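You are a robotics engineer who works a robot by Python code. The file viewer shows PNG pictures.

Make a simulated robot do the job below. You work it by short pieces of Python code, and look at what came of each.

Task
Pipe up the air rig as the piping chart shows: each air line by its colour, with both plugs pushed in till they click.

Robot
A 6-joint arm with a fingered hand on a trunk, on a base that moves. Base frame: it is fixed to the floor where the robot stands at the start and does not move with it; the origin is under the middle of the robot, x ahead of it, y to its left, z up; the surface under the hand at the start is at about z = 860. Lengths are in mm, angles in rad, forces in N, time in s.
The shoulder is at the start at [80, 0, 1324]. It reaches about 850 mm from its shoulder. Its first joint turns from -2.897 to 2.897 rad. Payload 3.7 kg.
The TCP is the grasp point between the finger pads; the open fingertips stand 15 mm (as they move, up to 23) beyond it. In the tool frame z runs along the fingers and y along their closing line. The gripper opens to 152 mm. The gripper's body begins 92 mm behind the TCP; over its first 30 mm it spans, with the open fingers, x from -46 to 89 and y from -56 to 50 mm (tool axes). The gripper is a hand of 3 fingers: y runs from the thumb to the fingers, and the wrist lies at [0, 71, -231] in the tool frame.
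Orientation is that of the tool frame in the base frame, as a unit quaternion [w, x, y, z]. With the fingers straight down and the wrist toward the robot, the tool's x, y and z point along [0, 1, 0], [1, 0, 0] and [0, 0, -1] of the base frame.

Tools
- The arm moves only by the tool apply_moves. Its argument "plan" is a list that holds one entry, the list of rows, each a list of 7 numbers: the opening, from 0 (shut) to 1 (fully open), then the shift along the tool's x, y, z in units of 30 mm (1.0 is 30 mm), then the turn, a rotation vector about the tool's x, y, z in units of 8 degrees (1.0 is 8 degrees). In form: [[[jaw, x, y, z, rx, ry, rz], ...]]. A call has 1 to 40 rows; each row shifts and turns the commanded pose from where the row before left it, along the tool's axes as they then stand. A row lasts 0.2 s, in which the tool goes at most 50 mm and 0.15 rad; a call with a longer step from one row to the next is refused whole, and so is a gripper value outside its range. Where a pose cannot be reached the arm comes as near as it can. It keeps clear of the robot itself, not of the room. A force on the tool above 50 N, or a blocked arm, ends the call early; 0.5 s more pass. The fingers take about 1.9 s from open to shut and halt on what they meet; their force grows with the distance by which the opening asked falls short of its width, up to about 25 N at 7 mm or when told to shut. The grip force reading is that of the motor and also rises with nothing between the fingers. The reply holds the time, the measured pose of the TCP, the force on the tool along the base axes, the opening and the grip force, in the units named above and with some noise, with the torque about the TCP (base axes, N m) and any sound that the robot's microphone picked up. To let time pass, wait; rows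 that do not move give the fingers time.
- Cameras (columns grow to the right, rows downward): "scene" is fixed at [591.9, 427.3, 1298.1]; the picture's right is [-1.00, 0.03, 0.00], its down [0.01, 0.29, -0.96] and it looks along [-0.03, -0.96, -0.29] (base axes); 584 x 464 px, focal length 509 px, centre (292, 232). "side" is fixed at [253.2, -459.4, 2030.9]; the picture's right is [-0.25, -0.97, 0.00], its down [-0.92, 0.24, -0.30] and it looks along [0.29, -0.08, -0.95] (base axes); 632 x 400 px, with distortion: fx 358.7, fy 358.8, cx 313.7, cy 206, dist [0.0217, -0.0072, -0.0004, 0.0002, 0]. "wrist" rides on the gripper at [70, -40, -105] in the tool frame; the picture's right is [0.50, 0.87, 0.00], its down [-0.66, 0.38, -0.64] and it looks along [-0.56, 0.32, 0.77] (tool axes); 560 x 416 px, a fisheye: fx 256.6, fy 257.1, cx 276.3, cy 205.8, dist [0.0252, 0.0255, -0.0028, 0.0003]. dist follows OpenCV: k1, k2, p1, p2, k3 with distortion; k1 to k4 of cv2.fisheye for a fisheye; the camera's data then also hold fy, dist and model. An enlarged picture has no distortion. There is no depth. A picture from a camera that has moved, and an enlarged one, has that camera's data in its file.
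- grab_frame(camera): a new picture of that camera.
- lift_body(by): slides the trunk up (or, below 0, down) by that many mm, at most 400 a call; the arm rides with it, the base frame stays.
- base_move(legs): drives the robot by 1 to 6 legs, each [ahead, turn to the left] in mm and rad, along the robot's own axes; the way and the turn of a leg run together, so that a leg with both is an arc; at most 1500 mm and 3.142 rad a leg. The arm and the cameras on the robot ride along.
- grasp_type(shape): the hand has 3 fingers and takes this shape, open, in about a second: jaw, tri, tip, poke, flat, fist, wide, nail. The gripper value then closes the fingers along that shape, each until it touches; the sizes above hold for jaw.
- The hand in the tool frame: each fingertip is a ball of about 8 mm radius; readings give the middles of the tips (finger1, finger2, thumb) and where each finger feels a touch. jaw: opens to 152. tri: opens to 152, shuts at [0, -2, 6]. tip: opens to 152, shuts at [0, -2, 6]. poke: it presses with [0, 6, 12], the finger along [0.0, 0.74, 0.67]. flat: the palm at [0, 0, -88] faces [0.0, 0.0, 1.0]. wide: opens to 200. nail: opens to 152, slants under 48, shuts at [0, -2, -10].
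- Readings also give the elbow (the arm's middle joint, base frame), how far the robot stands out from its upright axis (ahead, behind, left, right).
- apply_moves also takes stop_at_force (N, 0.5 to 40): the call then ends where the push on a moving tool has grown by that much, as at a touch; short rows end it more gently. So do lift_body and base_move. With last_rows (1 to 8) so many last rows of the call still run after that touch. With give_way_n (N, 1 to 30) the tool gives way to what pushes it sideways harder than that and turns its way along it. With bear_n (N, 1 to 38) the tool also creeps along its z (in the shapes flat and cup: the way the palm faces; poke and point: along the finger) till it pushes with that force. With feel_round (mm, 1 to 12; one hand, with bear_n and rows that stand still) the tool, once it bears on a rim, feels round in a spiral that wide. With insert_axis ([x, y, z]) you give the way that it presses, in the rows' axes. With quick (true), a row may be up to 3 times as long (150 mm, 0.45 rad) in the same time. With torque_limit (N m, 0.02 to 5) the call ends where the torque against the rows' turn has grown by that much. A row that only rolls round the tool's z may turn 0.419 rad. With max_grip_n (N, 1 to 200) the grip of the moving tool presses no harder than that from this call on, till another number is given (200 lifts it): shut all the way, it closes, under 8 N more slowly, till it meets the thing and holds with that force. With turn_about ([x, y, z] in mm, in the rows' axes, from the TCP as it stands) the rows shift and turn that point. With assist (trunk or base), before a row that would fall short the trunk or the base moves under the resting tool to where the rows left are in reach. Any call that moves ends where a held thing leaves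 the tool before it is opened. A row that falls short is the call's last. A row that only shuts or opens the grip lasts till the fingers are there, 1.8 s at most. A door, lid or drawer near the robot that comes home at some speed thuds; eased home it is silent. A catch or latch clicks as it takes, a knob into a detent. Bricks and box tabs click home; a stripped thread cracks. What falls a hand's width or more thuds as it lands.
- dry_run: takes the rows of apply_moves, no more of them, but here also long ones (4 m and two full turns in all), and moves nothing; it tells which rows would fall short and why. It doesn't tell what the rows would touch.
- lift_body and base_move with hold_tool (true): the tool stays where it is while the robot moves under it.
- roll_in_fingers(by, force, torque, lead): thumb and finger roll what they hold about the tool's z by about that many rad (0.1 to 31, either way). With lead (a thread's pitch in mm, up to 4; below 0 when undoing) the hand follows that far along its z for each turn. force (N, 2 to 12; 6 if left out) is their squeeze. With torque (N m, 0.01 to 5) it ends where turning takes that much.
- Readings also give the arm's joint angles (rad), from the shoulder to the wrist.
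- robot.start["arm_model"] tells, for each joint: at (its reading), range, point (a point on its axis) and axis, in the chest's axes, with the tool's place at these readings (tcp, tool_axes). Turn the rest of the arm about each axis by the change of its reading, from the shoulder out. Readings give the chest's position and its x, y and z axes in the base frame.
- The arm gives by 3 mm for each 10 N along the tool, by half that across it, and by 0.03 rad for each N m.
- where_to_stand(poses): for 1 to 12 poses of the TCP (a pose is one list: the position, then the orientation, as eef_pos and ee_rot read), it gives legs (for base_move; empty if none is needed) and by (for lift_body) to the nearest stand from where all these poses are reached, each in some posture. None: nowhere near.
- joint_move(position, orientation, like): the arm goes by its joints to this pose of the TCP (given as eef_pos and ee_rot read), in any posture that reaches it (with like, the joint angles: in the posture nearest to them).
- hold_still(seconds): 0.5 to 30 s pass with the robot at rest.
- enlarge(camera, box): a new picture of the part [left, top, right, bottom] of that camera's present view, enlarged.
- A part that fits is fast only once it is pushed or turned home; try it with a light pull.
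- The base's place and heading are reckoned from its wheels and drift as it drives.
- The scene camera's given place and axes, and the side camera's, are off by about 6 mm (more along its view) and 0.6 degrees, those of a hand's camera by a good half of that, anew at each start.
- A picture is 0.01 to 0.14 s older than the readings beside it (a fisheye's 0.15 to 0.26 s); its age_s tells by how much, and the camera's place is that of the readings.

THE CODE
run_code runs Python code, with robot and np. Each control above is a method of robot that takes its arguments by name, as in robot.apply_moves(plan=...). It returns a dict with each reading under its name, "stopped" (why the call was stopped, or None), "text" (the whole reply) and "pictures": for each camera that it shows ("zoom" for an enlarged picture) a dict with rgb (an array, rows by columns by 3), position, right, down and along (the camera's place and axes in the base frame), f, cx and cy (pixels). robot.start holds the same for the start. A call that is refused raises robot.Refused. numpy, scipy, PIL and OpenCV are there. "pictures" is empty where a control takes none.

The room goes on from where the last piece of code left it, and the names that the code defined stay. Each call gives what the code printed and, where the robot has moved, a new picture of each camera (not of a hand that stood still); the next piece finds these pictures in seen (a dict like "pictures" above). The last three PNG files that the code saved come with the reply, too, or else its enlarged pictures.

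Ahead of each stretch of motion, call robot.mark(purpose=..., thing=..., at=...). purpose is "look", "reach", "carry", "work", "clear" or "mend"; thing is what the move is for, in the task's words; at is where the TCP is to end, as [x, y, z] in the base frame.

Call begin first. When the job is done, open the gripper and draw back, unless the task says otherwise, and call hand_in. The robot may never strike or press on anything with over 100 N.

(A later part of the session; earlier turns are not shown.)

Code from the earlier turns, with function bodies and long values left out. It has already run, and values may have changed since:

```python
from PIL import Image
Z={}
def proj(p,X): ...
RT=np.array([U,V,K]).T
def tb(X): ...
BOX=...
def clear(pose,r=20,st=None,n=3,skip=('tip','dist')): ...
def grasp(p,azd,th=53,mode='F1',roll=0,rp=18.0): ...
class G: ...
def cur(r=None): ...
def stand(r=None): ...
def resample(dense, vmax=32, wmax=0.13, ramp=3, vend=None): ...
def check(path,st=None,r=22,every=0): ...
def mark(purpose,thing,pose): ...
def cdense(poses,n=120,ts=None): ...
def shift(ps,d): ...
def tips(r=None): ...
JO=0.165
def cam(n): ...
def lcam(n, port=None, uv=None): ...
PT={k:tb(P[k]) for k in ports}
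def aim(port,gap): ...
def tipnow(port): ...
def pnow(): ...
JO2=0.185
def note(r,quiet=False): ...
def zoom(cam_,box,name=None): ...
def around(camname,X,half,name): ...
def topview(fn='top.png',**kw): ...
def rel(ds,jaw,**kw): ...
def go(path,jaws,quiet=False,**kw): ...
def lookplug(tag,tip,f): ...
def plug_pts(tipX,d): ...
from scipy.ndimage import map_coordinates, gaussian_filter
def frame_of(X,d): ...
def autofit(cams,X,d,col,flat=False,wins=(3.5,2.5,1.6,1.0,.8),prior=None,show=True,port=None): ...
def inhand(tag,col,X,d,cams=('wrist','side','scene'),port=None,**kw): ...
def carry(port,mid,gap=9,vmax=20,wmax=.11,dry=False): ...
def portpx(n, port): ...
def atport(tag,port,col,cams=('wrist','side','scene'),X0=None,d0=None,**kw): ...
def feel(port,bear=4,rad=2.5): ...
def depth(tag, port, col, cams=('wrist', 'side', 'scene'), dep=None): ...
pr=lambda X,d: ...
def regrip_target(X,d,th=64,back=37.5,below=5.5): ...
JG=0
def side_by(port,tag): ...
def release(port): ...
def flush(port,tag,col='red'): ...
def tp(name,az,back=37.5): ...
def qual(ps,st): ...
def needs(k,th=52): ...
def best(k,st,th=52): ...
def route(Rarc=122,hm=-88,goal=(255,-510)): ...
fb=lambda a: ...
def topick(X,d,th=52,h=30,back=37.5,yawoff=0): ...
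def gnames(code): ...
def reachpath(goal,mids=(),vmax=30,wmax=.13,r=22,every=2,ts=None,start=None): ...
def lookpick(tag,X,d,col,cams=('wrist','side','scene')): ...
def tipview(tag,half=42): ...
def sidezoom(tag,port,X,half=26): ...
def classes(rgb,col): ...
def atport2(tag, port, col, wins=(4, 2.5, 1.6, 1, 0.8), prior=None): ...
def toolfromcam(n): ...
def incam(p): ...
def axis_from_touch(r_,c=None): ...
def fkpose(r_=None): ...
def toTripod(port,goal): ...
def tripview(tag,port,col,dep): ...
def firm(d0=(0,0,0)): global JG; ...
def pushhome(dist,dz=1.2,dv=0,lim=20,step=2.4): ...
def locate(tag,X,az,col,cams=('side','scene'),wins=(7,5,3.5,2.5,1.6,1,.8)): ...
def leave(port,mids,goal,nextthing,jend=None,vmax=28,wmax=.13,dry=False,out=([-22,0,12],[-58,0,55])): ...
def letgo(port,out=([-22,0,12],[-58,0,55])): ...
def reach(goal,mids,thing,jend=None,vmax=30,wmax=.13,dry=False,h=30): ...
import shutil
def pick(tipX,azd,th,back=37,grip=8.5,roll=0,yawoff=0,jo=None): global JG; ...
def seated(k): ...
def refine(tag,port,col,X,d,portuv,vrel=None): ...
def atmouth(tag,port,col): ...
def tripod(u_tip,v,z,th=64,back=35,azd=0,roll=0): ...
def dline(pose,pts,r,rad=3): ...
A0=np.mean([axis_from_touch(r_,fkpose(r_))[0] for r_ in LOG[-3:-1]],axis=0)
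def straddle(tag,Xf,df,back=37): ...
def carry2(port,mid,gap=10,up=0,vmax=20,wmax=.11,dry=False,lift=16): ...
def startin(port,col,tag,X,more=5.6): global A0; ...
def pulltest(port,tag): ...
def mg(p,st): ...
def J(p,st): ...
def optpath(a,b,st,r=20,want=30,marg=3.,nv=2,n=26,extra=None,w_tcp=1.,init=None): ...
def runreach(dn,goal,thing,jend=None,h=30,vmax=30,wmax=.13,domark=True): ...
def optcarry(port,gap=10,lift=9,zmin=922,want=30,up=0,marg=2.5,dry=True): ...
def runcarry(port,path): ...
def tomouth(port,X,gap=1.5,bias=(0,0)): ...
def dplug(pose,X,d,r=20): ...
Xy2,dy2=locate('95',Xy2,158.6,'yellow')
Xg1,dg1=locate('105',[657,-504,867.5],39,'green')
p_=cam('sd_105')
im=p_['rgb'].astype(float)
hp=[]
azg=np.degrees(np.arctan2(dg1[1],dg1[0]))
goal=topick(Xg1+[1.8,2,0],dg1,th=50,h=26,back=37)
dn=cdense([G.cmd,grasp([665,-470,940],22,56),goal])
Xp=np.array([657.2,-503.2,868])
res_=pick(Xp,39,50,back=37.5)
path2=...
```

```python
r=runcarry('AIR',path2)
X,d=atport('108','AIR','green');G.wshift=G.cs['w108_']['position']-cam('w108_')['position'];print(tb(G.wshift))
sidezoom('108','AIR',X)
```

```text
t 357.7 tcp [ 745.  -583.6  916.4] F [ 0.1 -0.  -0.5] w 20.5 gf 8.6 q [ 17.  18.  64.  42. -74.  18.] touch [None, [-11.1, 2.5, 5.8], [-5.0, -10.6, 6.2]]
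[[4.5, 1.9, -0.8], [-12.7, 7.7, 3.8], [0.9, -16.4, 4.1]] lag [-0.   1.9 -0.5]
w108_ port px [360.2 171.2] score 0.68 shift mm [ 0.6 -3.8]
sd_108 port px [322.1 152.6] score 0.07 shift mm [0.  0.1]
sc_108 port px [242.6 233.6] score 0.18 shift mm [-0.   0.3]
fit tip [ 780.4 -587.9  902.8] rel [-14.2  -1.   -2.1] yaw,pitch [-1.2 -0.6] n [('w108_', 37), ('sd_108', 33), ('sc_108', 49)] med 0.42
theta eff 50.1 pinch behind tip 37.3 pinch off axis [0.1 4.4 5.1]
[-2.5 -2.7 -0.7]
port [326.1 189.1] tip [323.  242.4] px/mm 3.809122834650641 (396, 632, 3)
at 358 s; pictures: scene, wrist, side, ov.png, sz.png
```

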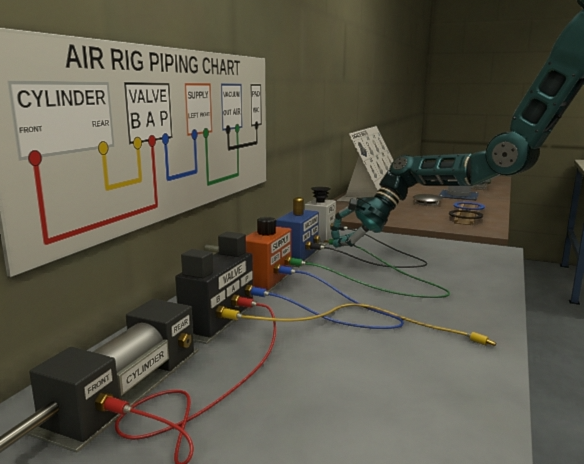

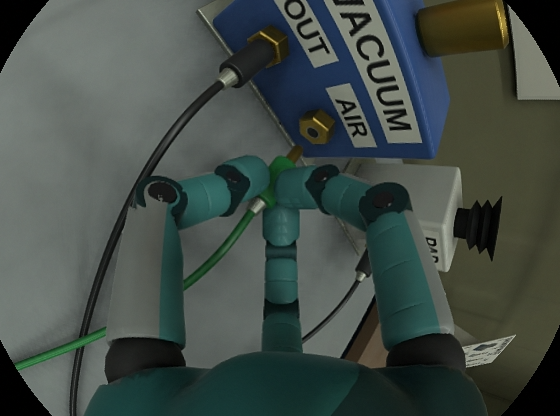

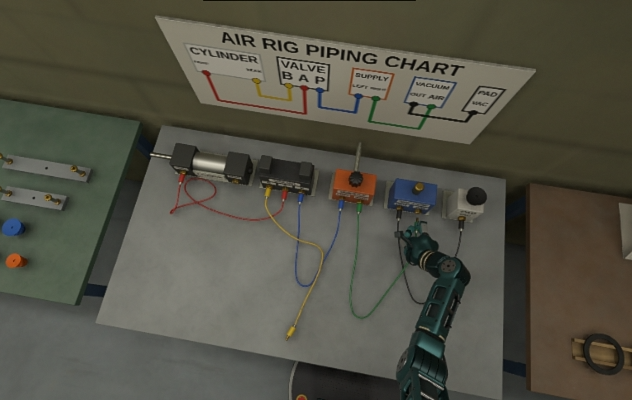

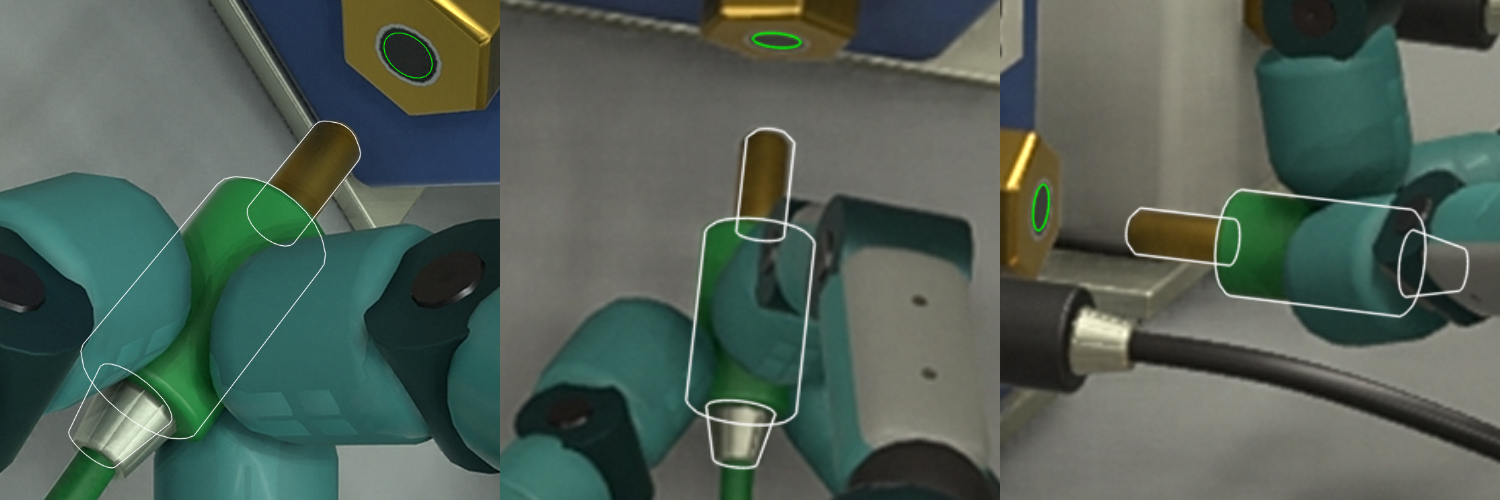

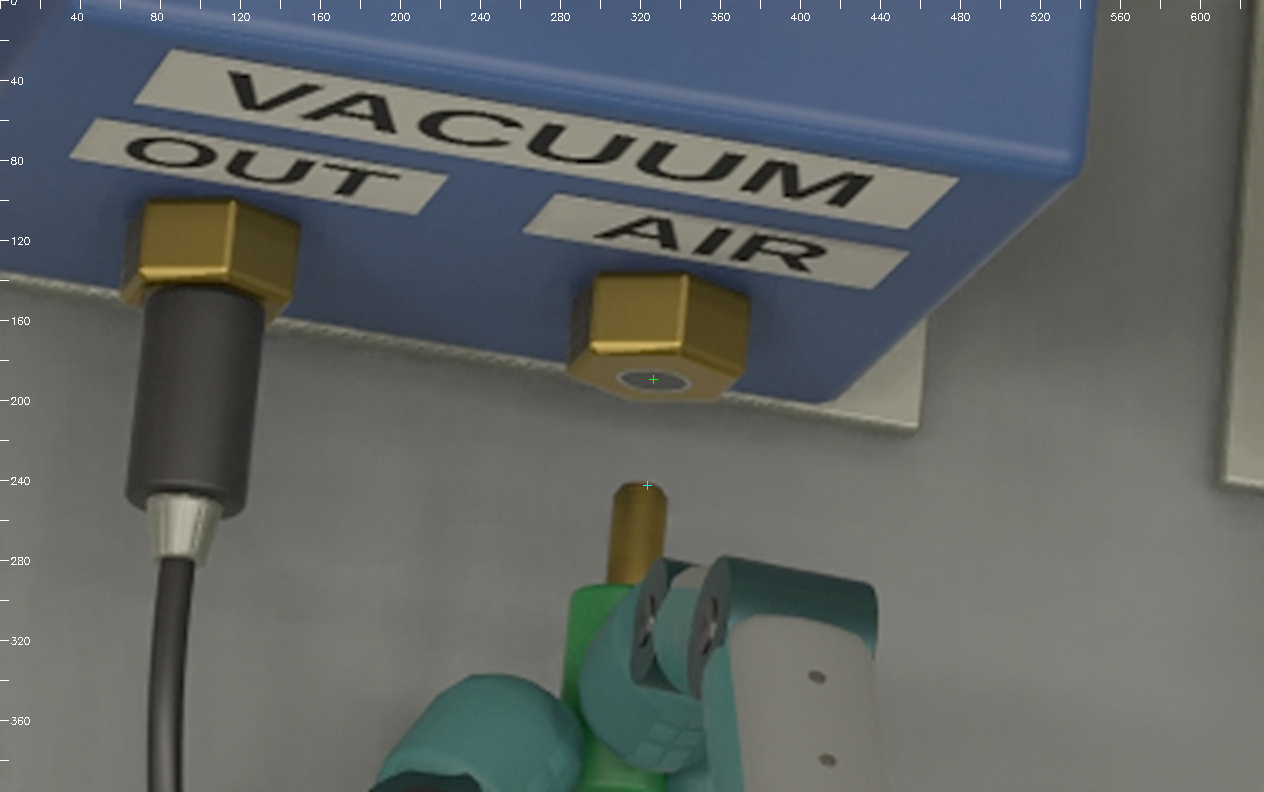

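```python
G.cs['sc_108']=lcam('sc_108','AIR',(242.6,233.6))
X,d=refine('108','AIR','green',X,d,(326.5,190.3),vrel=-.3)
def tomouth(port,X,gap=1.5,bias=(0,0)):
    c=cur();goal=aim(port,gap);goal=shift(goal,[0,bias[0],bias[1]]);mid=shift(goal,[-3.5,0,0])
    mark('work',G.thing+' plug into '+port,aim(port,-16))
    G.cmd=None;k=3 if np.linalg.norm(mid[0]-c[0])<9 else 4;p1=cdense([c,mid],n=k)[1:]
    r=go(p1+[shift(goal,[-1.2,0,0]),goal,goal],JG);print('tip',tipnow(port),pnow());return r
r=tomouth('AIR',X,bias=(0,.2))
X,d=atmouth('109','AIR','green')
```

```text
fit tip [ 780.2 -587.2  903.4] rel [-14.4  -0.4  -1.6] yaw,pitch [-0.3 -0.3] n [('w108_', 34), ('sc_108', 47), ('sd_108z', 39)] med 0.38
theta eff 49.7 pinch behind tip 36.9 pinch off axis [0.  4.3 4.7]
t 359.0 tcp [ 758.7 -582.6  917.5] F [ 0.6 -0.3  0.5] w 20.5 gf 8.5 q [ 17.  21.  60.  43. -72.  16.] touch [None, [-10.3, 0.9, 4.8], [-3.3, -12.7, 5.1]]
tip [-0.6  0.9 -0.4] [ 0.1 -0.1]
port score 0.39 [ 2.2 -3.8]
wshift [-3.4 -1.9 -1.7] before [-2.5 -2.7 -0.7]
fit tip [ 793.2 -586.2  903.8] rel [-1.4  0.7 -1.1] yaw,pitch [ 0.6 -1.8] n [('w109_', 40), ('sd_109', 36), ('sc_109', 42)] med 0.31
theta eff 51.4 pinch behind tip 36.3 pinch off axis [0.1 4.8 4.4]
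at 359 s; pictures: scene, wrist, side, ov.png
```

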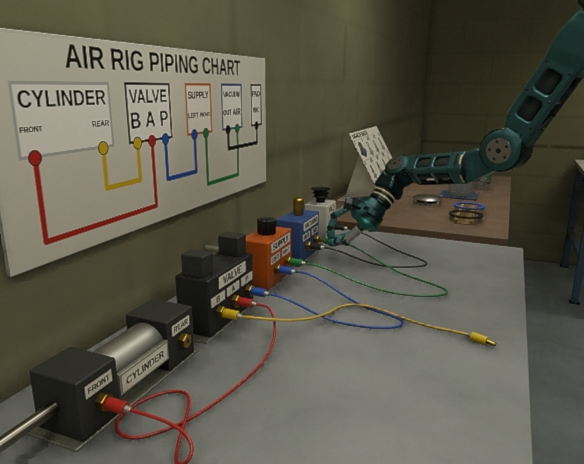

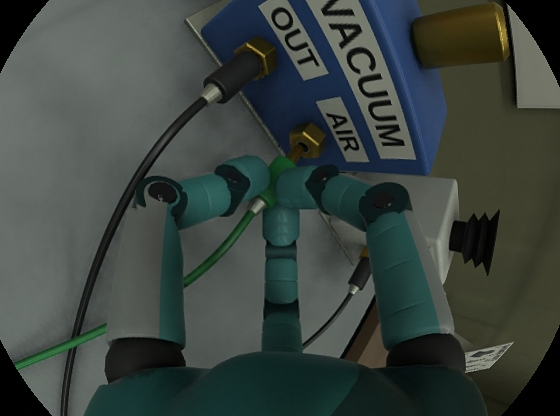

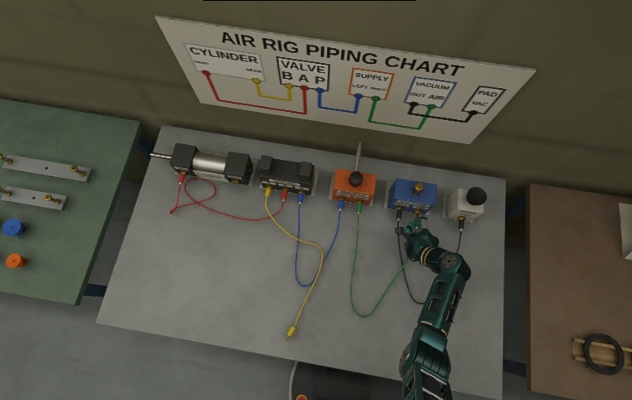

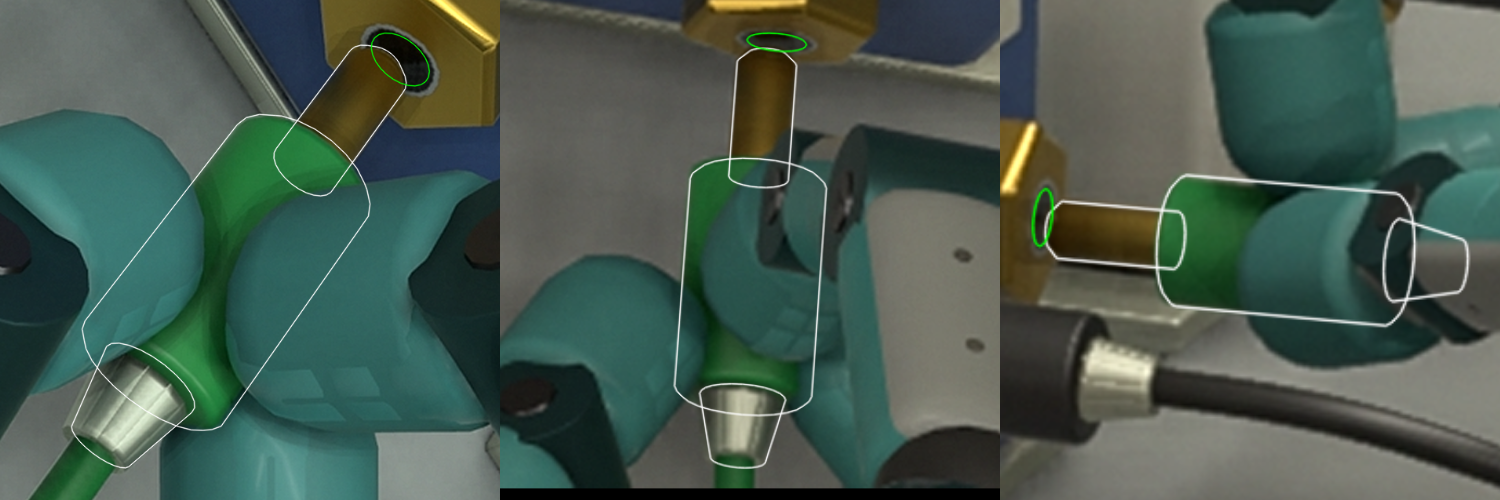

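```python
X,d=startin('AIR','green','110',X+[0,0,-.2],more=6.0)
```

```text
t 360.3 tcp [ 763.9 -585.4  920.3] F [-0.4 -0.1 -0.6] w 20.7 gf 8.2 q [ 17.  22.  59.  43. -72.  16.] touch [None, [-11.5, 1.2, 5.0], [-4.4, -12.4, 6.5]]
[[4.5, 1.9, -0.8], [-12.7, 7.7, 3.8], [0.9, -16.4, 4.1]] [ 3.8 -2.1  1.7]
A0 [ 759.2 -582.7  905.6]
t 361.5 tcp [ 767.1 -583.7  918.1] F [-3.8  0.3  0.2] w 20.3 gf 8.6 q [ 17.  23.  57.  43. -72.  16.] touch [None, [-10.4, 1.3, 5.1], [-4.1, -11.2, 5.9]]
[[4.5, 1.9, -0.8], [-12.4, 6.7, 4.4], [0.9, -16.4, 4.1]] [ 7.  -0.4 -0.6]
fit tip [ 799.4 -587.2  904.8] rel [ 4.8 -0.3 -0.1] yaw,pitch [-3.3 -2.2] n [('w110_', 19), ('sc_110', 28), ('sd_110', 21)] med 0.24
at 362 s; pictures: scene, wrist, side, ov.png
```

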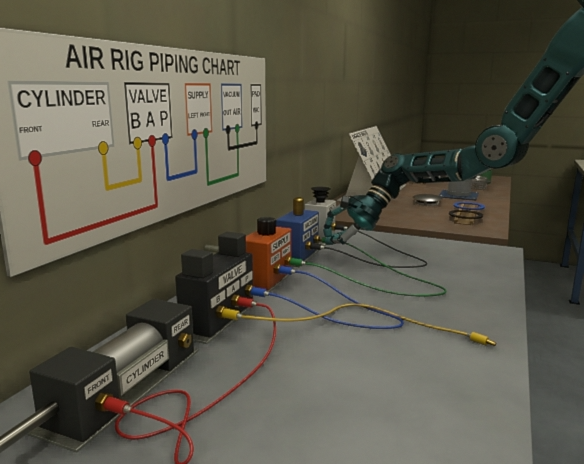

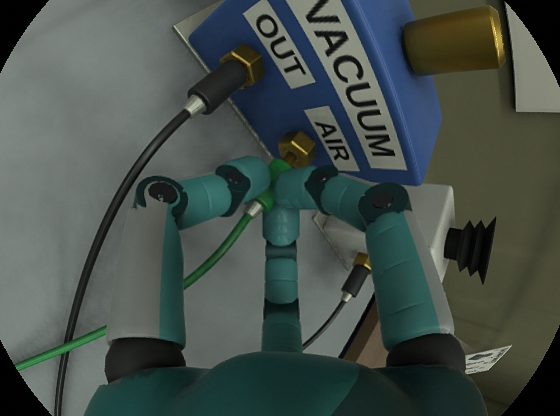

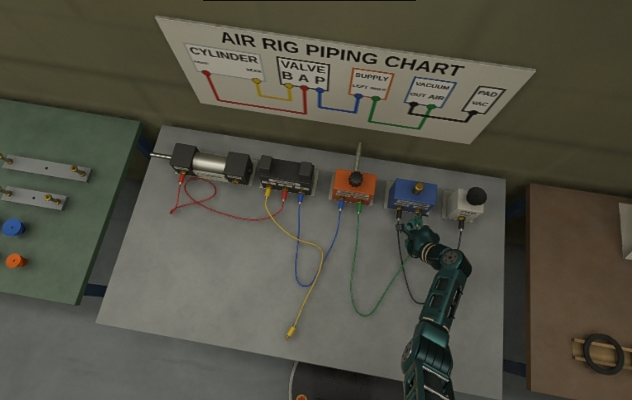

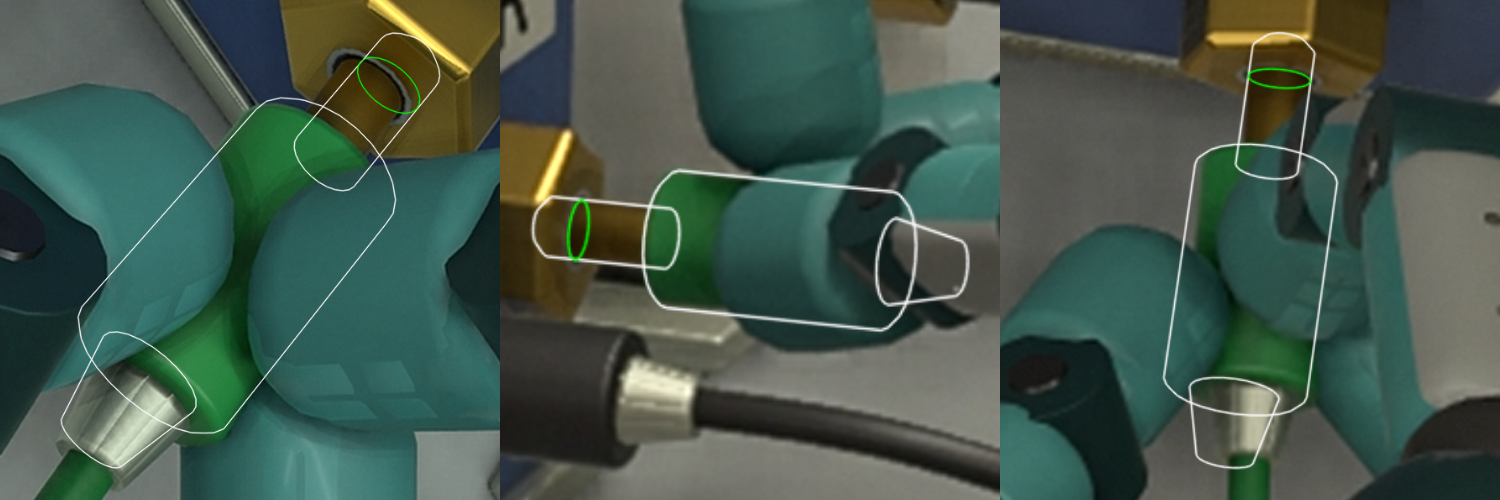

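```python
blkO=[(765,-526.9,905),(745,-527.5,903),(720,-530,897),(700,-535,888),(670,-545,875),(640,-556,866)]
for az,ro in ((3,9),(5,12),(4,16)):
    goal=tripod(PT['AIR'][0]+3+5,-583.3,A0[2]-3.0,63,35,az,ro);g_=shift(goal,[-3,-3.5,0]);print(az,ro,dline(g_,blkO,25),dline(shift(g_,[14,0,2]),blkO,15),dline(shift(g_,[14,0,2]),blkO,22),clear(g_,r=25,n=2),J(shift(goal,[25,0,2]),stand()))
def toTripod(port,goal,jo=None):
    Fu=-tb(G.last.get('mean force',G.last['force']))[0];c=fkpose();G.cmd=shift(c,[max(Fu,0)*.55,0,0])
    mark('work',G.thing+' plug into '+port,shift(goal,[13,0,2.5]))
    a=shift(G.cmd,[-max(Fu,0)*.55,0,0])
    path=[a]+resample(cdense([a,goal]),vmax=6,wmax=.085,ramp=1)+[goal]
    r=go(path,jo or JO2);print('err',fkpose()[0]-goal[0],r['fingertips']);return r
goal=tripod(PT['AIR'][0]+3+5,-583.3,A0[2]-3.0,63,35,5,12)
if J(shift(goal,[25,0,2]),stand())[2]>26:
    r=toTripod('AIR',goal,jo=.225)
    X,d=tripview('111','AIR','green',4.5);print(tips())
```

```text
3 9 (5.6, 'thkn') (8.7, 'thkn') (5.3, 'thkn') [(-3.3, 'blkhose', 'thmid'), (5.7, 'hoseOUT', 'thkn')] None
5 12 (8.5, 'thmid') (11.9, 'thkn') (8.6, 'thkn') [(-1.5, 'blkhose', 'thmid'), (8.5, 'hoseOUT', 'thmid')] None
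4 16 (9.6, 'thmid') (13.5, 'thkn') (10.5, 'thkn') [(1.3, 'blkhose', 'thmid'), (8.5, 'hoseOUT', 'thmid')] None
Traceback (most recent call last):
  File "code201", line 11, in <module>
    if J(shift(goal,[25,0,2]),stand())[2]>26:
       ~~~~~~~~~~~~~~~~~~~~~~~~~~~~~~~^^^
TypeError: 'NoneType' object is not subscriptable
at 362 s; pictures: none, as the robot has not moved
```

```python
BOX.pop('blkhose',None)
for th in (59,61,63):
    for az,ro in ((0,0),(4,0),(0,6),(3,5),(7,0),(0,10)):
        goal=tripod(PT['AIR'][0]+3+5,-583.3,A0[2]-3.0,th,35,az,ro);g_=shift(goal,[-3,-3.5,0]);print(th,az,ro,dline(g_,blkO,25)[0],dline(shift(g_,[14,0,2]),blkO,15)[0],dline(shift(g_,[14,0,2]),blkO,22)[0],J(shift(goal,[26,0,2]),stand()))
```

```text
59 0 0 0.9 4.2 0.5 [17, 26, 43, 53, -59, -2]
59 4 0 3.6 7.6 3.9 [18, 29, 38, 53, -62, -7]
59 0 6 4.9 8.0 4.8 [19, 29, 35, 60, -61, -7]
59 3 5 6.5 9.5 6.1 [20, 31, 31, 59, -63, -11]
59 7 0 5.9 10.3 6.6 [19, 31, 32, 54, -63, -12]
59 0 10 6.8 10.9 7.9 [20, 33, 27, 65, -62, -12]
61 0 0 -0.9 2.8 -1.0 [17, 26, 42, 55, -58, -5]
61 4 0 1.9 6.3 2.5 [19, 28, 36, 56, -61, -11]
61 0 6 3.7 6.4 3.0 [19, 29, 34, 62, -60, -10]
61 3 5 4.6 8.0 4.5 [20, 31, 29, 62, -61, -15]
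61 7 0 4.3 9.1 5.3 [20, 31, 31, 56, -62, -16]
61 0 10 5.6 9.1 6.0 [20, 33, 25, 67, -61, -16]
63 0 0 -2.8 1.6 -2.4 [18, 25, 40, 58, -56, -9]
63 4 0 0.2 5.2 1.3 [19, 28, 35, 58, -59, -15]
63 0 6 1.7 4.8 1.3 [19, 29, 32, 65, -59, -14]
63 3 5 2.8 6.6 2.9 [20, 32, 27, 64, -60, -19]
63 7 0 2.7 8.1 4.1 [20, 32, 28, 59, -61, -20]
63 0 10 4.6 7.3 4.1 [21, 33, 22, 70, -60, -20]
at 362 s; pictures: none, as the robot has not moved
```

```python
goal=tripod(PT['AIR'][0]+3+5,-583.3,A0[2]-3.0,60,35.5,4,2);print(J(shift(goal,[26,0,2]),stand()))
r=toTripod('AIR',goal,jo=.225)
X,d=tripview('111','AIR','green',4.5);print(tips())
```

```text
[19, 30, 34, 57, -62, -11]
t 363.0 tcp [ 762.8 -584.   909.7] F [-0.1 -0.6 -0.1] w 32.9 gf 0.0 q [ 21.  22.  48.  54. -66.  -6.] touch None
err [ 1.9 -0.2  3.7] [[20.9, 12.0, 7.0], [-21.8, 11.6, 6.1], [0.4, -26.3, 6.7]]
fit tip [ 799.3 -586.7  905.1] rel [4.7 0.1 0.2] yaw,pitch [0.3 6.5] n [('w111_', 53), ('sc_111', 52), ('sd_111', 48)] med 0.27
[[ 780.7 -583.3  927.3]
 [ 763.1 -604.5  894.6]
 [ 760.7 -560.7  896. ]]
at 363 s; pictures: scene, wrist, side, ov.png
```

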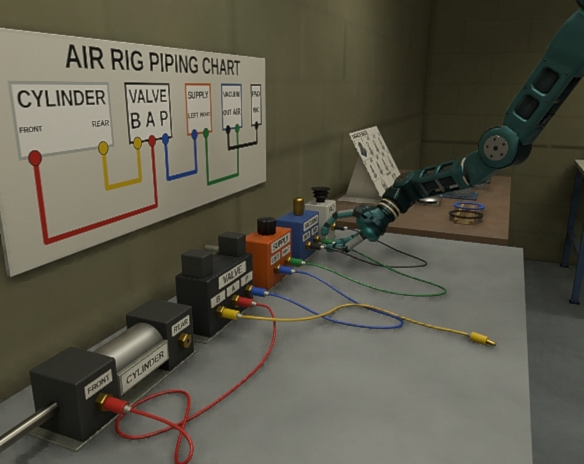

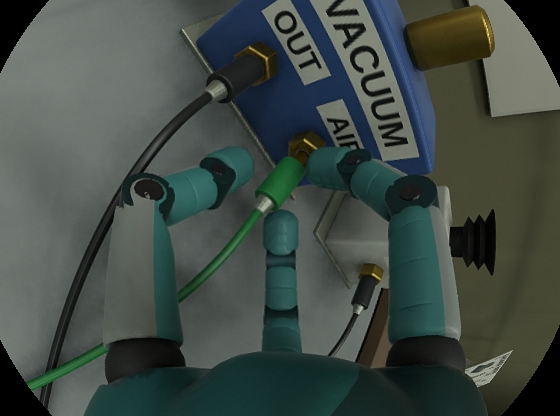

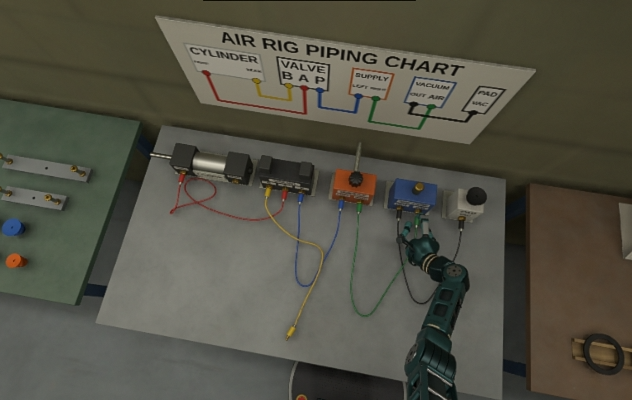

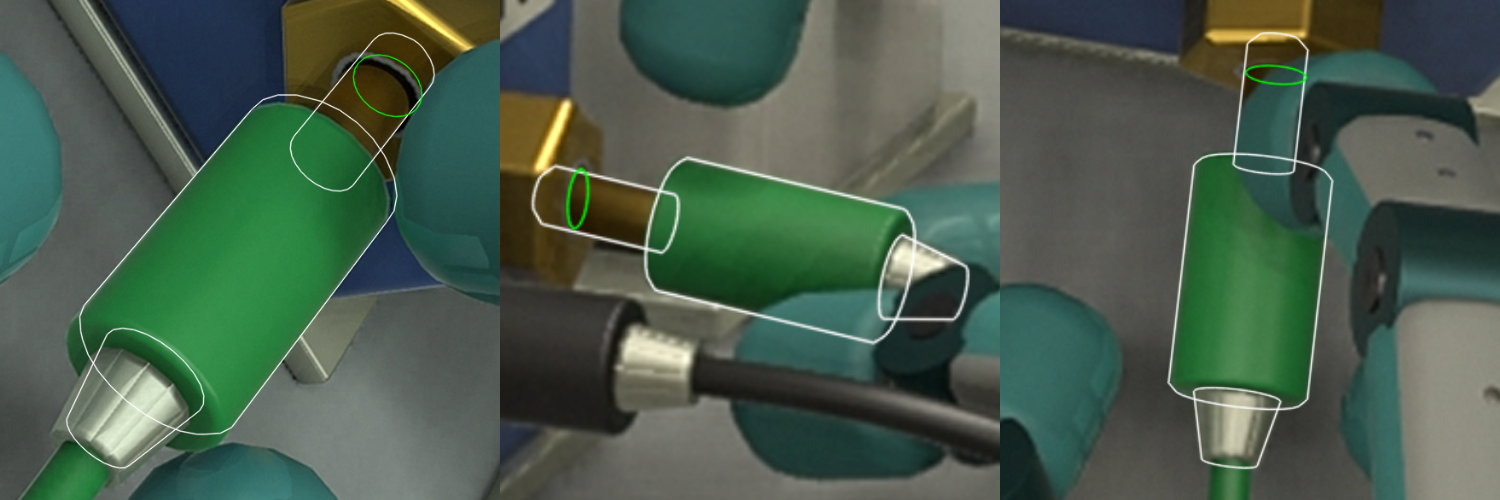

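```python
r=rel([[-1.5,0,-3.3]],.2)
r=firm((0,0,0))
print(cur()[1]@np.mean(r['touch'],axis=0)+fkpose()[0] if all(r['touch']) else 'not all touching')
X,d=tripview('112','AIR','green',4.7)
```

```text
t 363.5 tcp [ 760.2 -585.2  904.2] F [-0.4  0.1 -0.4] w 29.5 gf 0.0 q [ 21.  22.  47.  55. -65.  -7.] touch None
t 365.0 tcp [ 761.6 -585.9  908.3] F [-0.3  0.4  1.1] w 12.5 gf 18.8 q [ 21.  22.  47.  55. -65.  -8.] touch [[11.0, 7.5, 12.6], [-7.8, 4.0, 5.0], [-1.2, -8.4, 5.3]]
[[13.8, 8.2, 5.6], [-11.7, 6.8, 6.1], [-0.1, -12.8, 5.9]]
[ 768.7 -585.4  905.1]
fit tip [ 798.8 -587.   905. ] rel [ 4.2 -0.1 -0. ] yaw,pitch [-0.6  0.9] n [('w112_', 26), ('sc_112', 36), ('sd_112', 25)] med 0.4
at 365 s; pictures: scene, wrist, side, ov.png
```

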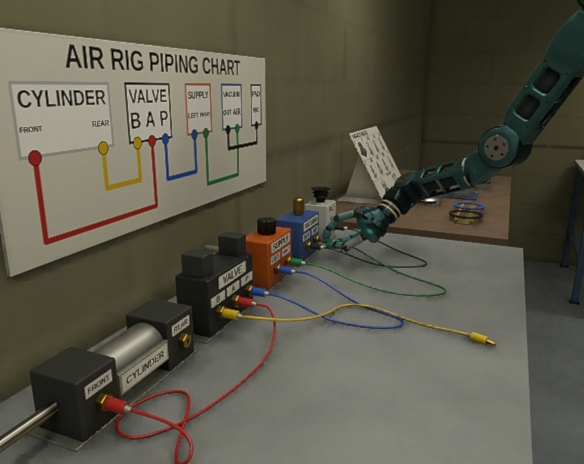

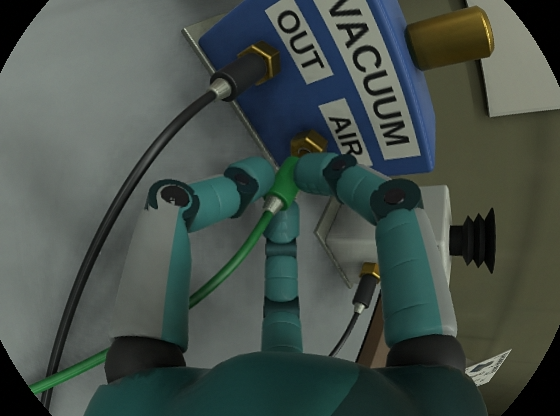

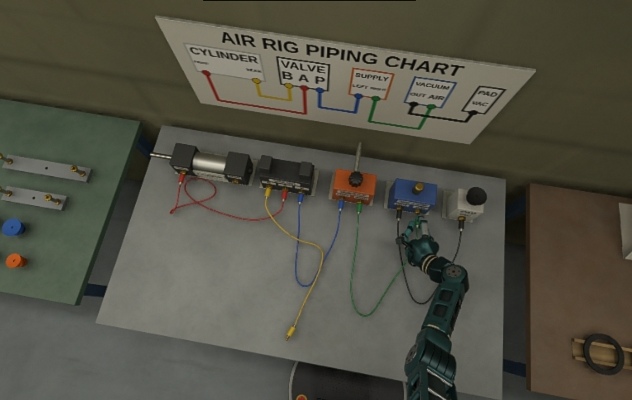

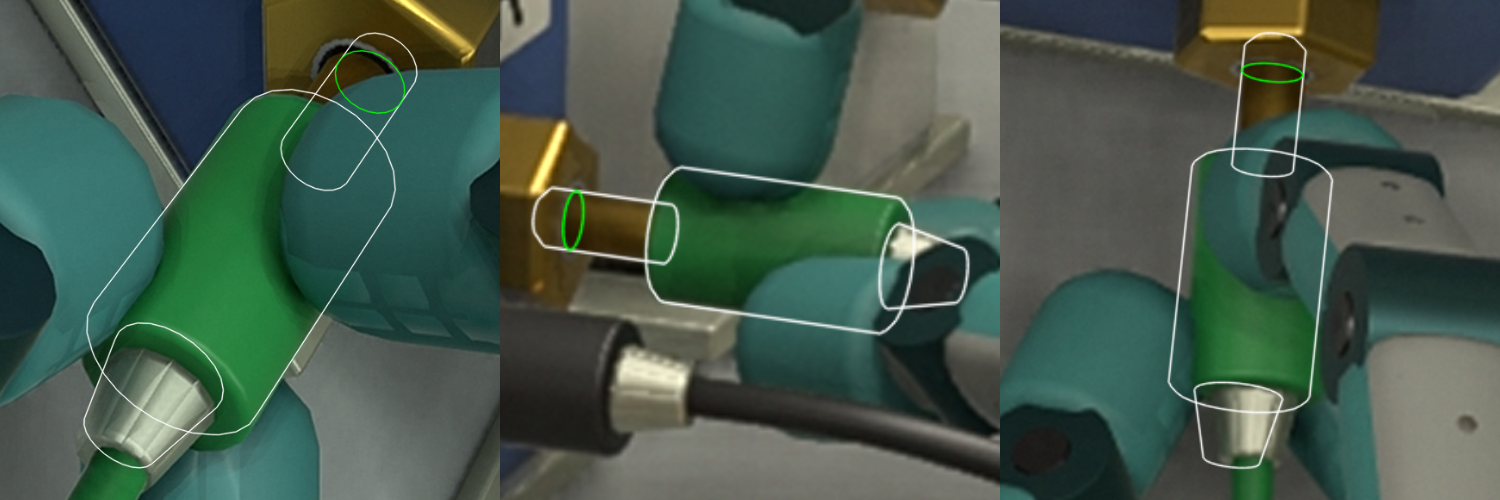

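```python
r=pushhome(25.5,dz=.8,dv=1.6,lim=23)
flush('AIR','113')
```

```text
t 368.1 tcp [ 775.9 -584.2  908. ] F [-21.6   0.2  12.2] w 14.1 gf 18.8 q [ 20.  26.  39.  57. -63. -11.] touch [[10.5, 8.3, 12.9], [-8.2, 3.7, 4.1], [-0.7, -7.3, 3.6]]
  >> ['heard: snap', "stopped in row 13: the force on the tool changed by as much as was asked; the commanded pose now lies on the row's line, as far along as the tool got"]
heard snap [[13.8, 8.5, 4.8], [-12.0, 6.9, 4.9], [-0.1, -12.8, 5.9]]
at 368 s; pictures: scene, wrist, side, ov.png
```

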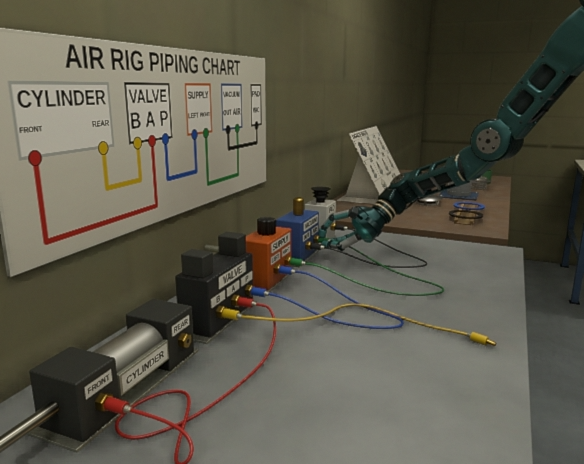

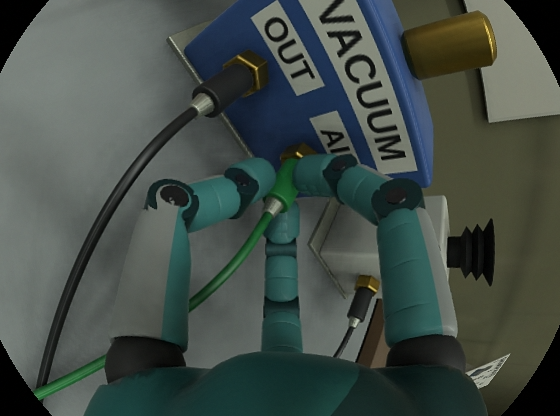

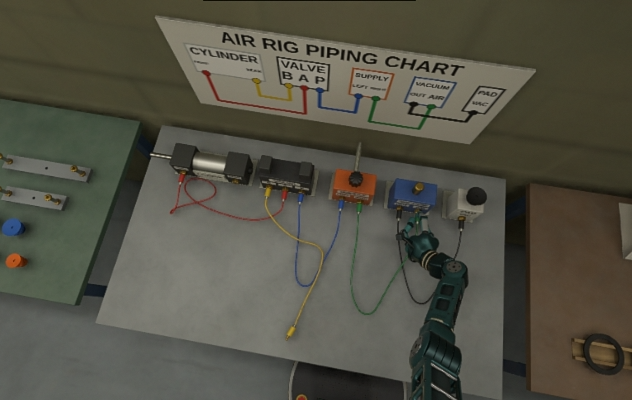

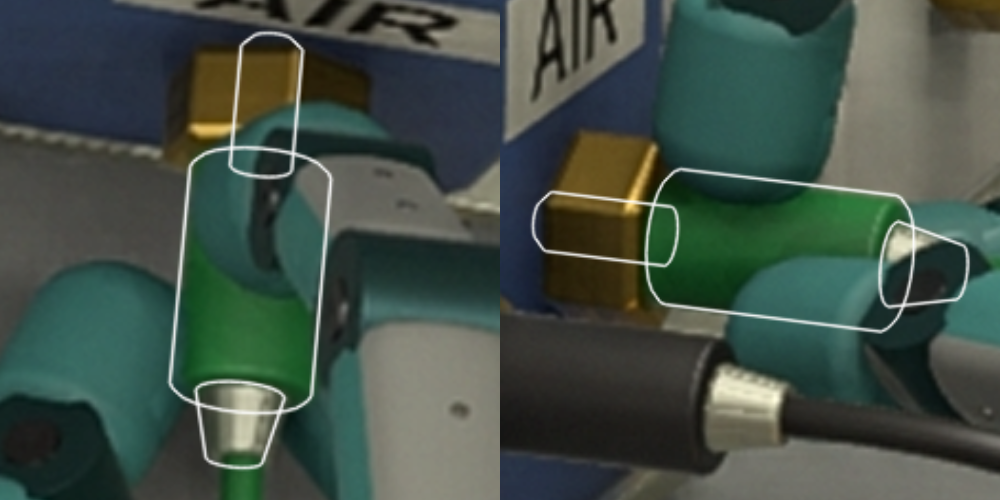

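```python
print(tb(G.last['force']),G.last.get('mean force'))
r=rel([[-3,0,1],[-6,0,2],[-8,0,2.5],[-8,0,2.5],[-8,0,2.5]],0)
if tb(r['mean force'])[0]<4: Fp=pulltest('AIR','114')
letgo('AIR');flush('AIR','114');shutil.copy('ov.png','fl.png');seated('AIR')
Xy2,dy2=locate('115',Xy2,158.6,'yellow')
topview(u0=250)
```

```text
[-10.    0.6   8.7] [-19.53, 9.22, 12.21]
t 369.1 tcp [ 775.  -583.2  907.6] F [3.3 1.5 1.7] w 14.0 gf 19.0 q [ 20.  25.  43.  56. -64.  -9.] touch [[10.4, 8.4, 11.6], [-8.0, 4.1, 4.0], [-0.4, -9.3, 3.8]]
t 370.2 tcp [ 773.5 -583.6  909. ] F [6.7 0.8 1.2] w 13.6 gf 18.8 q [ 20.  24.  44.  56. -64.  -8.] touch [[9.8, 7.8, 11.9], [-7.6, 5.3, 5.4], [-0.7, -7.5, 3.8]]
pull 6.7
t 372.1 tcp [ 715.2 -582.7  962. ] F [ 0.  -0.1  0. ] w 28.4 gf 0.0 q [ 23.   9.  79.  50. -80.   7.] touch None
fit tip [ 339.6 -237.   867. ]  yaw,pitch [158.7   0. ] n [('sd_115', 74), ('sc_115', 101)] med 0.15
at 372 s; pictures: scene, wrist, side, fl.png, ov.png, top.png
```

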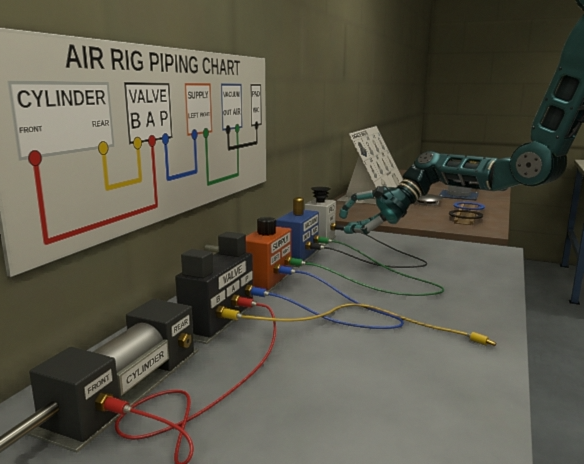

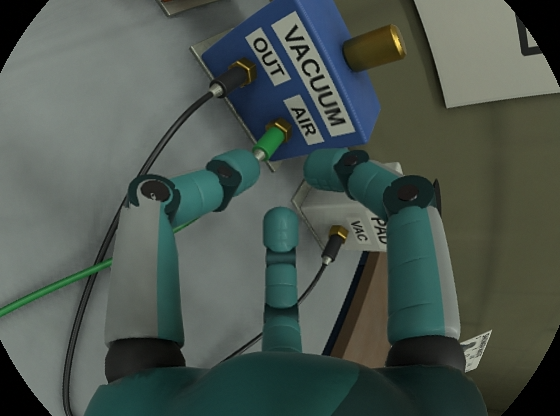

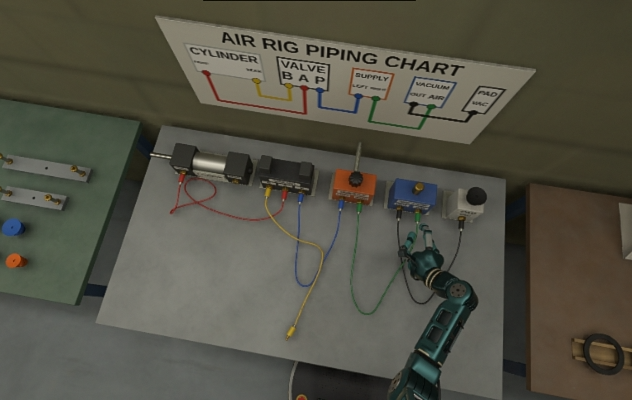

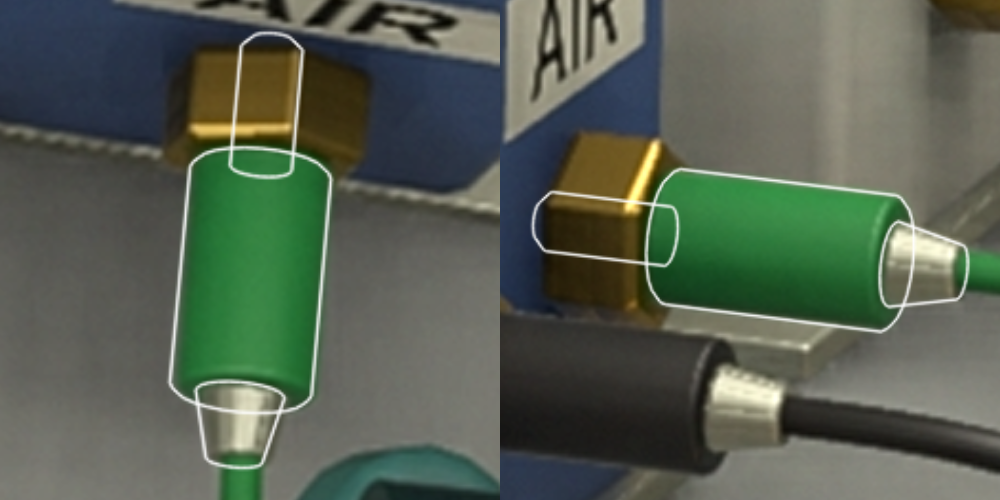

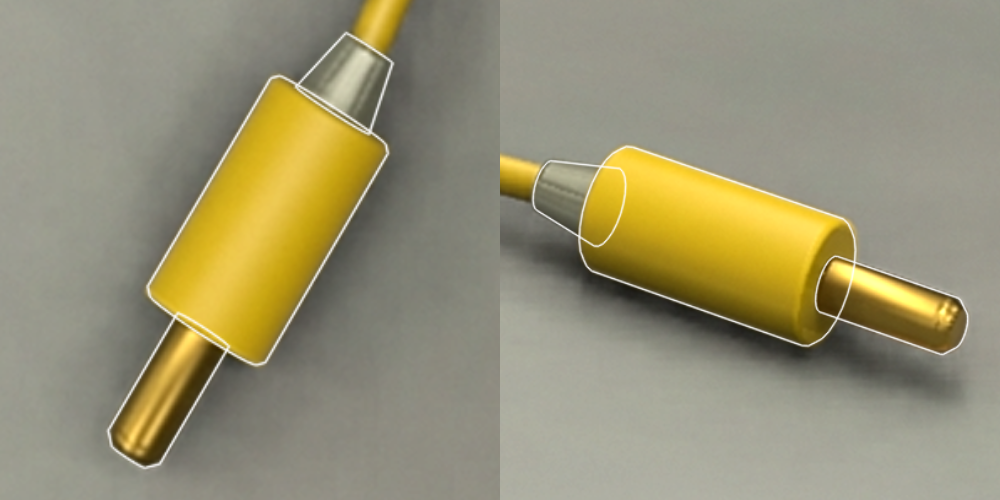

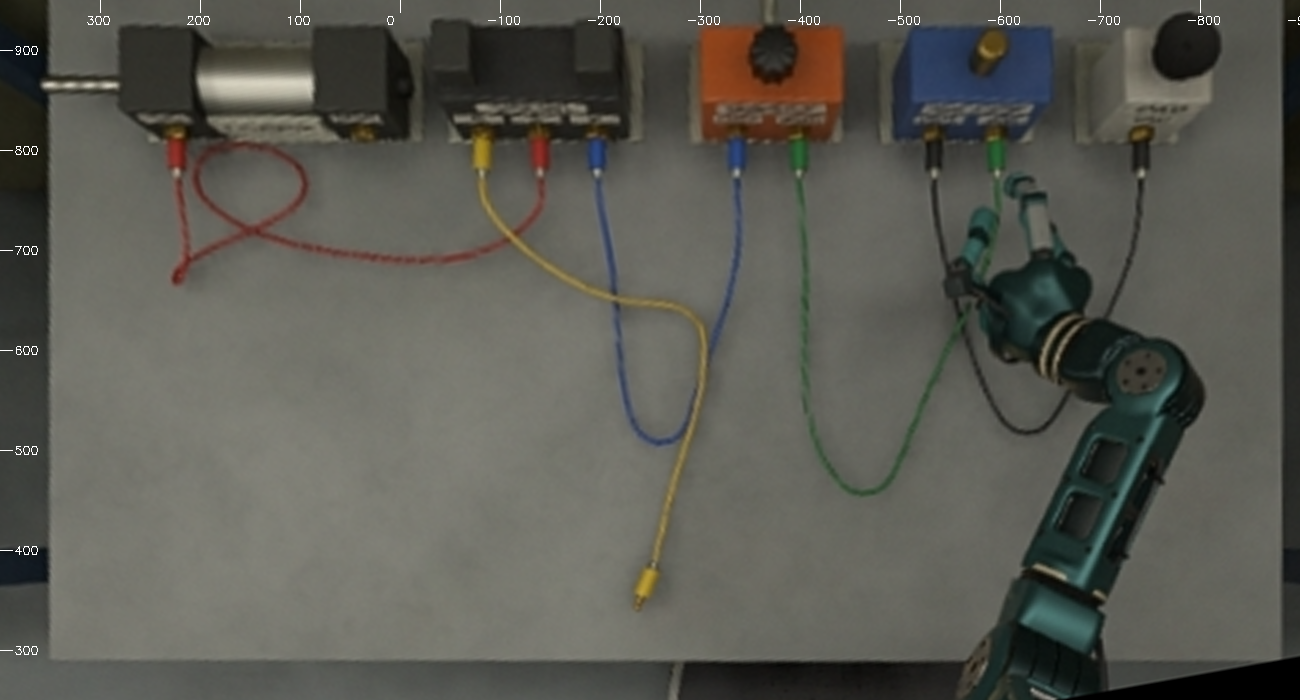

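```python
st=stand();print(st);azy=np.degrees(np.arctan2(dy2[1],dy2[0]));Xr=Xy2+[1.5,1.5,0];piny=np.r_[(Xr-37.5*dy2)[:2],869.3]
GP=grasp(piny,azy,52,rp=16);print('pick',J(GP,st),J(shift(GP,[0,0,-2.5]),st),J(shift(GP,[0,0,10]),st))
for th in (52,55,58): print(th,J(grasp(piny+[0,0,20],azy,th,rp=16),st),clear(grasp(piny+[0,0,20],azy,th,rp=16),n=1))
goal=grasp(piny+[0,0,20],azy,55,rp=16)
BOX['hoses']=(450,720,-700,100,860,880)
dn=optpath(G.cmd,goal,st,want=45,marg=2.5,nv=3,n=34);pth=resample(dn,vmax=30,wmax=.13,ramp=2);check(pth,st,r=20,every=2)
for u_ in (250,280):
    for z in (1280,1300,1320,1340): print(u_,z,J(tripod(828,PT['REAR'][1],905,63),(u_,-513,-1.7,z)),J(grasp([748,PT['REAR'][1],906],0,52,rp=16),(u_,-513,-1.7,z)))
```

```text
(np.float64(141.5039454429097), np.float64(-509.84335735780843), np.float64(-1.667523697500454), np.float64(1475.3))
pick [-40, 29, 35, 4, -107, -76] [-40, 30, 33, 4, -106, -76] [-40, 27, 41, 5, -112, -76]
52 [-40, 26, 46, 5, -115, -76] [(24.5, 'table', 'thdj')]
55 [-39, 28, 39, 6, -113, -78] [(23.2, 'table', 'thdj')]
58 [-38, 33, 29, 7, -108, -81] [(22.0, 'table', 'thdj')]
rows 24 qmin [ -39.    9.   39.    6. -113.  -79.] qmax [ 23.  31.  80.  50. -81.   5.] max dq 4.9 margin 2.3 clear (13.5, 'hoses', 'f2kn') 23
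   0 [ 716.8 -575.8  967.6] [ 23.   9.  80.  50. -81.   5.] (42.7, 'hoseAIR', 'f2tip')
   2 [ 712.3 -537.   973.1] [ 21.  10.  80.  49. -87.  -4.] (48.3, 'hoseOUT', 'thtip')
   4 [ 695.  -492.   967.7] [ 18.  12.  77.  47. -94. -14.] (47.4, 'hoseOUT', 'f2dist')
   6 [ 669.7 -447.5  958. ] [  15.   13.   74.   44. -100.  -23.] (55.6, 'hoses', 'thdj')
   8 [ 641.1 -404.8  950.3] [  10.   15.   69.   41. -104.  -32.] (47.9, 'hoses', 'thdj')
   10 [ 611.9 -364.2  948. ] [   5.   18.   64.   39. -108.  -42.] (45.1, 'hoses', 'thdj')
   12 [ 582.6 -325.3  950.8] [  -1.   21.   58.   36. -110.  -51.] (46.7, 'hoses', 'thdj')
   14 [ 551.4 -288.4  956.3] [  -7.   25.   52.   33. -112.  -60.] (50.7, 'hoses', 'thdj')
   16 [ 515.1 -255.2  959.9] [ -15.   28.   47.   30. -112.  -69.] (52.5, 'hoses', 'thkn')
   18 [ 471.  -231.   954.8] [ -23.   30.   42.   24. -112.  -75.] (48.3, 'hoses', 'thkn')
   20 [ 421.9 -226.1  934.7] [ -31.   31.   39.   17. -112.  -79.] (35.3, 'hoses', 'thkn')
   22 [ 383.3 -243.1  906.2] [ -38.   29.   39.    8. -113.  -78.] (19.2, 'hoses', 'f2kn')
250 1280 [-62, 51, 36, -18, -38, 110] [-63, 49, 50, -6, -56, 107]
250 1300 [-62, 54, 25, -22, -31, 115] [-63, 49, 46, -7, -51, 108]
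250 1320 None [-63, 49, 40, -7, -46, 108]
250 1340 None [-63, 51, 32, -8, -40, 110]
280 1280 [-65, 46, 46, -19, -45, 112] [-66, 45, 57, -8, -60, 110]
280 1300 [-65, 47, 40, -21, -39, 114] [-66, 45, 54, -9, -56, 110]
280 1320 [-65, 49, 31, -25, -33, 119] [-66, 45, 49, -9, -51, 111]
280 1340 None [-66, 46, 43, -10, -46, 113]
at 372 s; pictures: none, as the robot has not moved
```

```python
G.thing='yellow air line'
path=resample(dn,vmax=30,wmax=.13,ramp=2)+[goal,goal];nr=len(path)
mark('reach','yellow air line plug',GP)
r=go(path,[JO-.03]*(nr//2)+[JO]*(nr-nr//2));print('err',fkpose()[0]-goal[0],stand())
o=lookpick('116',Xy2,dy2,'yellow');tipview('116');straddle('116',Xy2,dy2)
```

```text
t 377.4 tcp [ 374.  -249.2  902.8] F [-0.5 -0.4 -0.6] w 25.7 gf 0.0 q [ -39.   29.   39.    6. -113.  -79.] touch None
err [-1.3  0.3  2.5] (np.float64(141.3287909529244), np.float64(-509.7043577008378), np.float64(-1.67264371347072), np.float64(1475.3))
fixed: fit tip [ 339.6 -234.9  868. ]  yaw,pitch [158.5   0. ] n [('sd_116', 1), ('sc_116', 83)] med 0.09
wrist: fit tip [ 340.1 -234.1  868. ]  yaw,pitch [159.2  -0. ] n [('w116_', 55)] med 0.05
[[ 358.1 -243.3  916.9]
 [ 381.3 -233.1  890.6]
 [ 368.1 -265.7  890.7]]
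plug raised [409.3 386.6] tips [array([365.1, 412.4]), array([446.2, 355.6])] px/mm 5.10535464325028
at 377 s; pictures: scene, wrist, side, ov.png, tips.png
```

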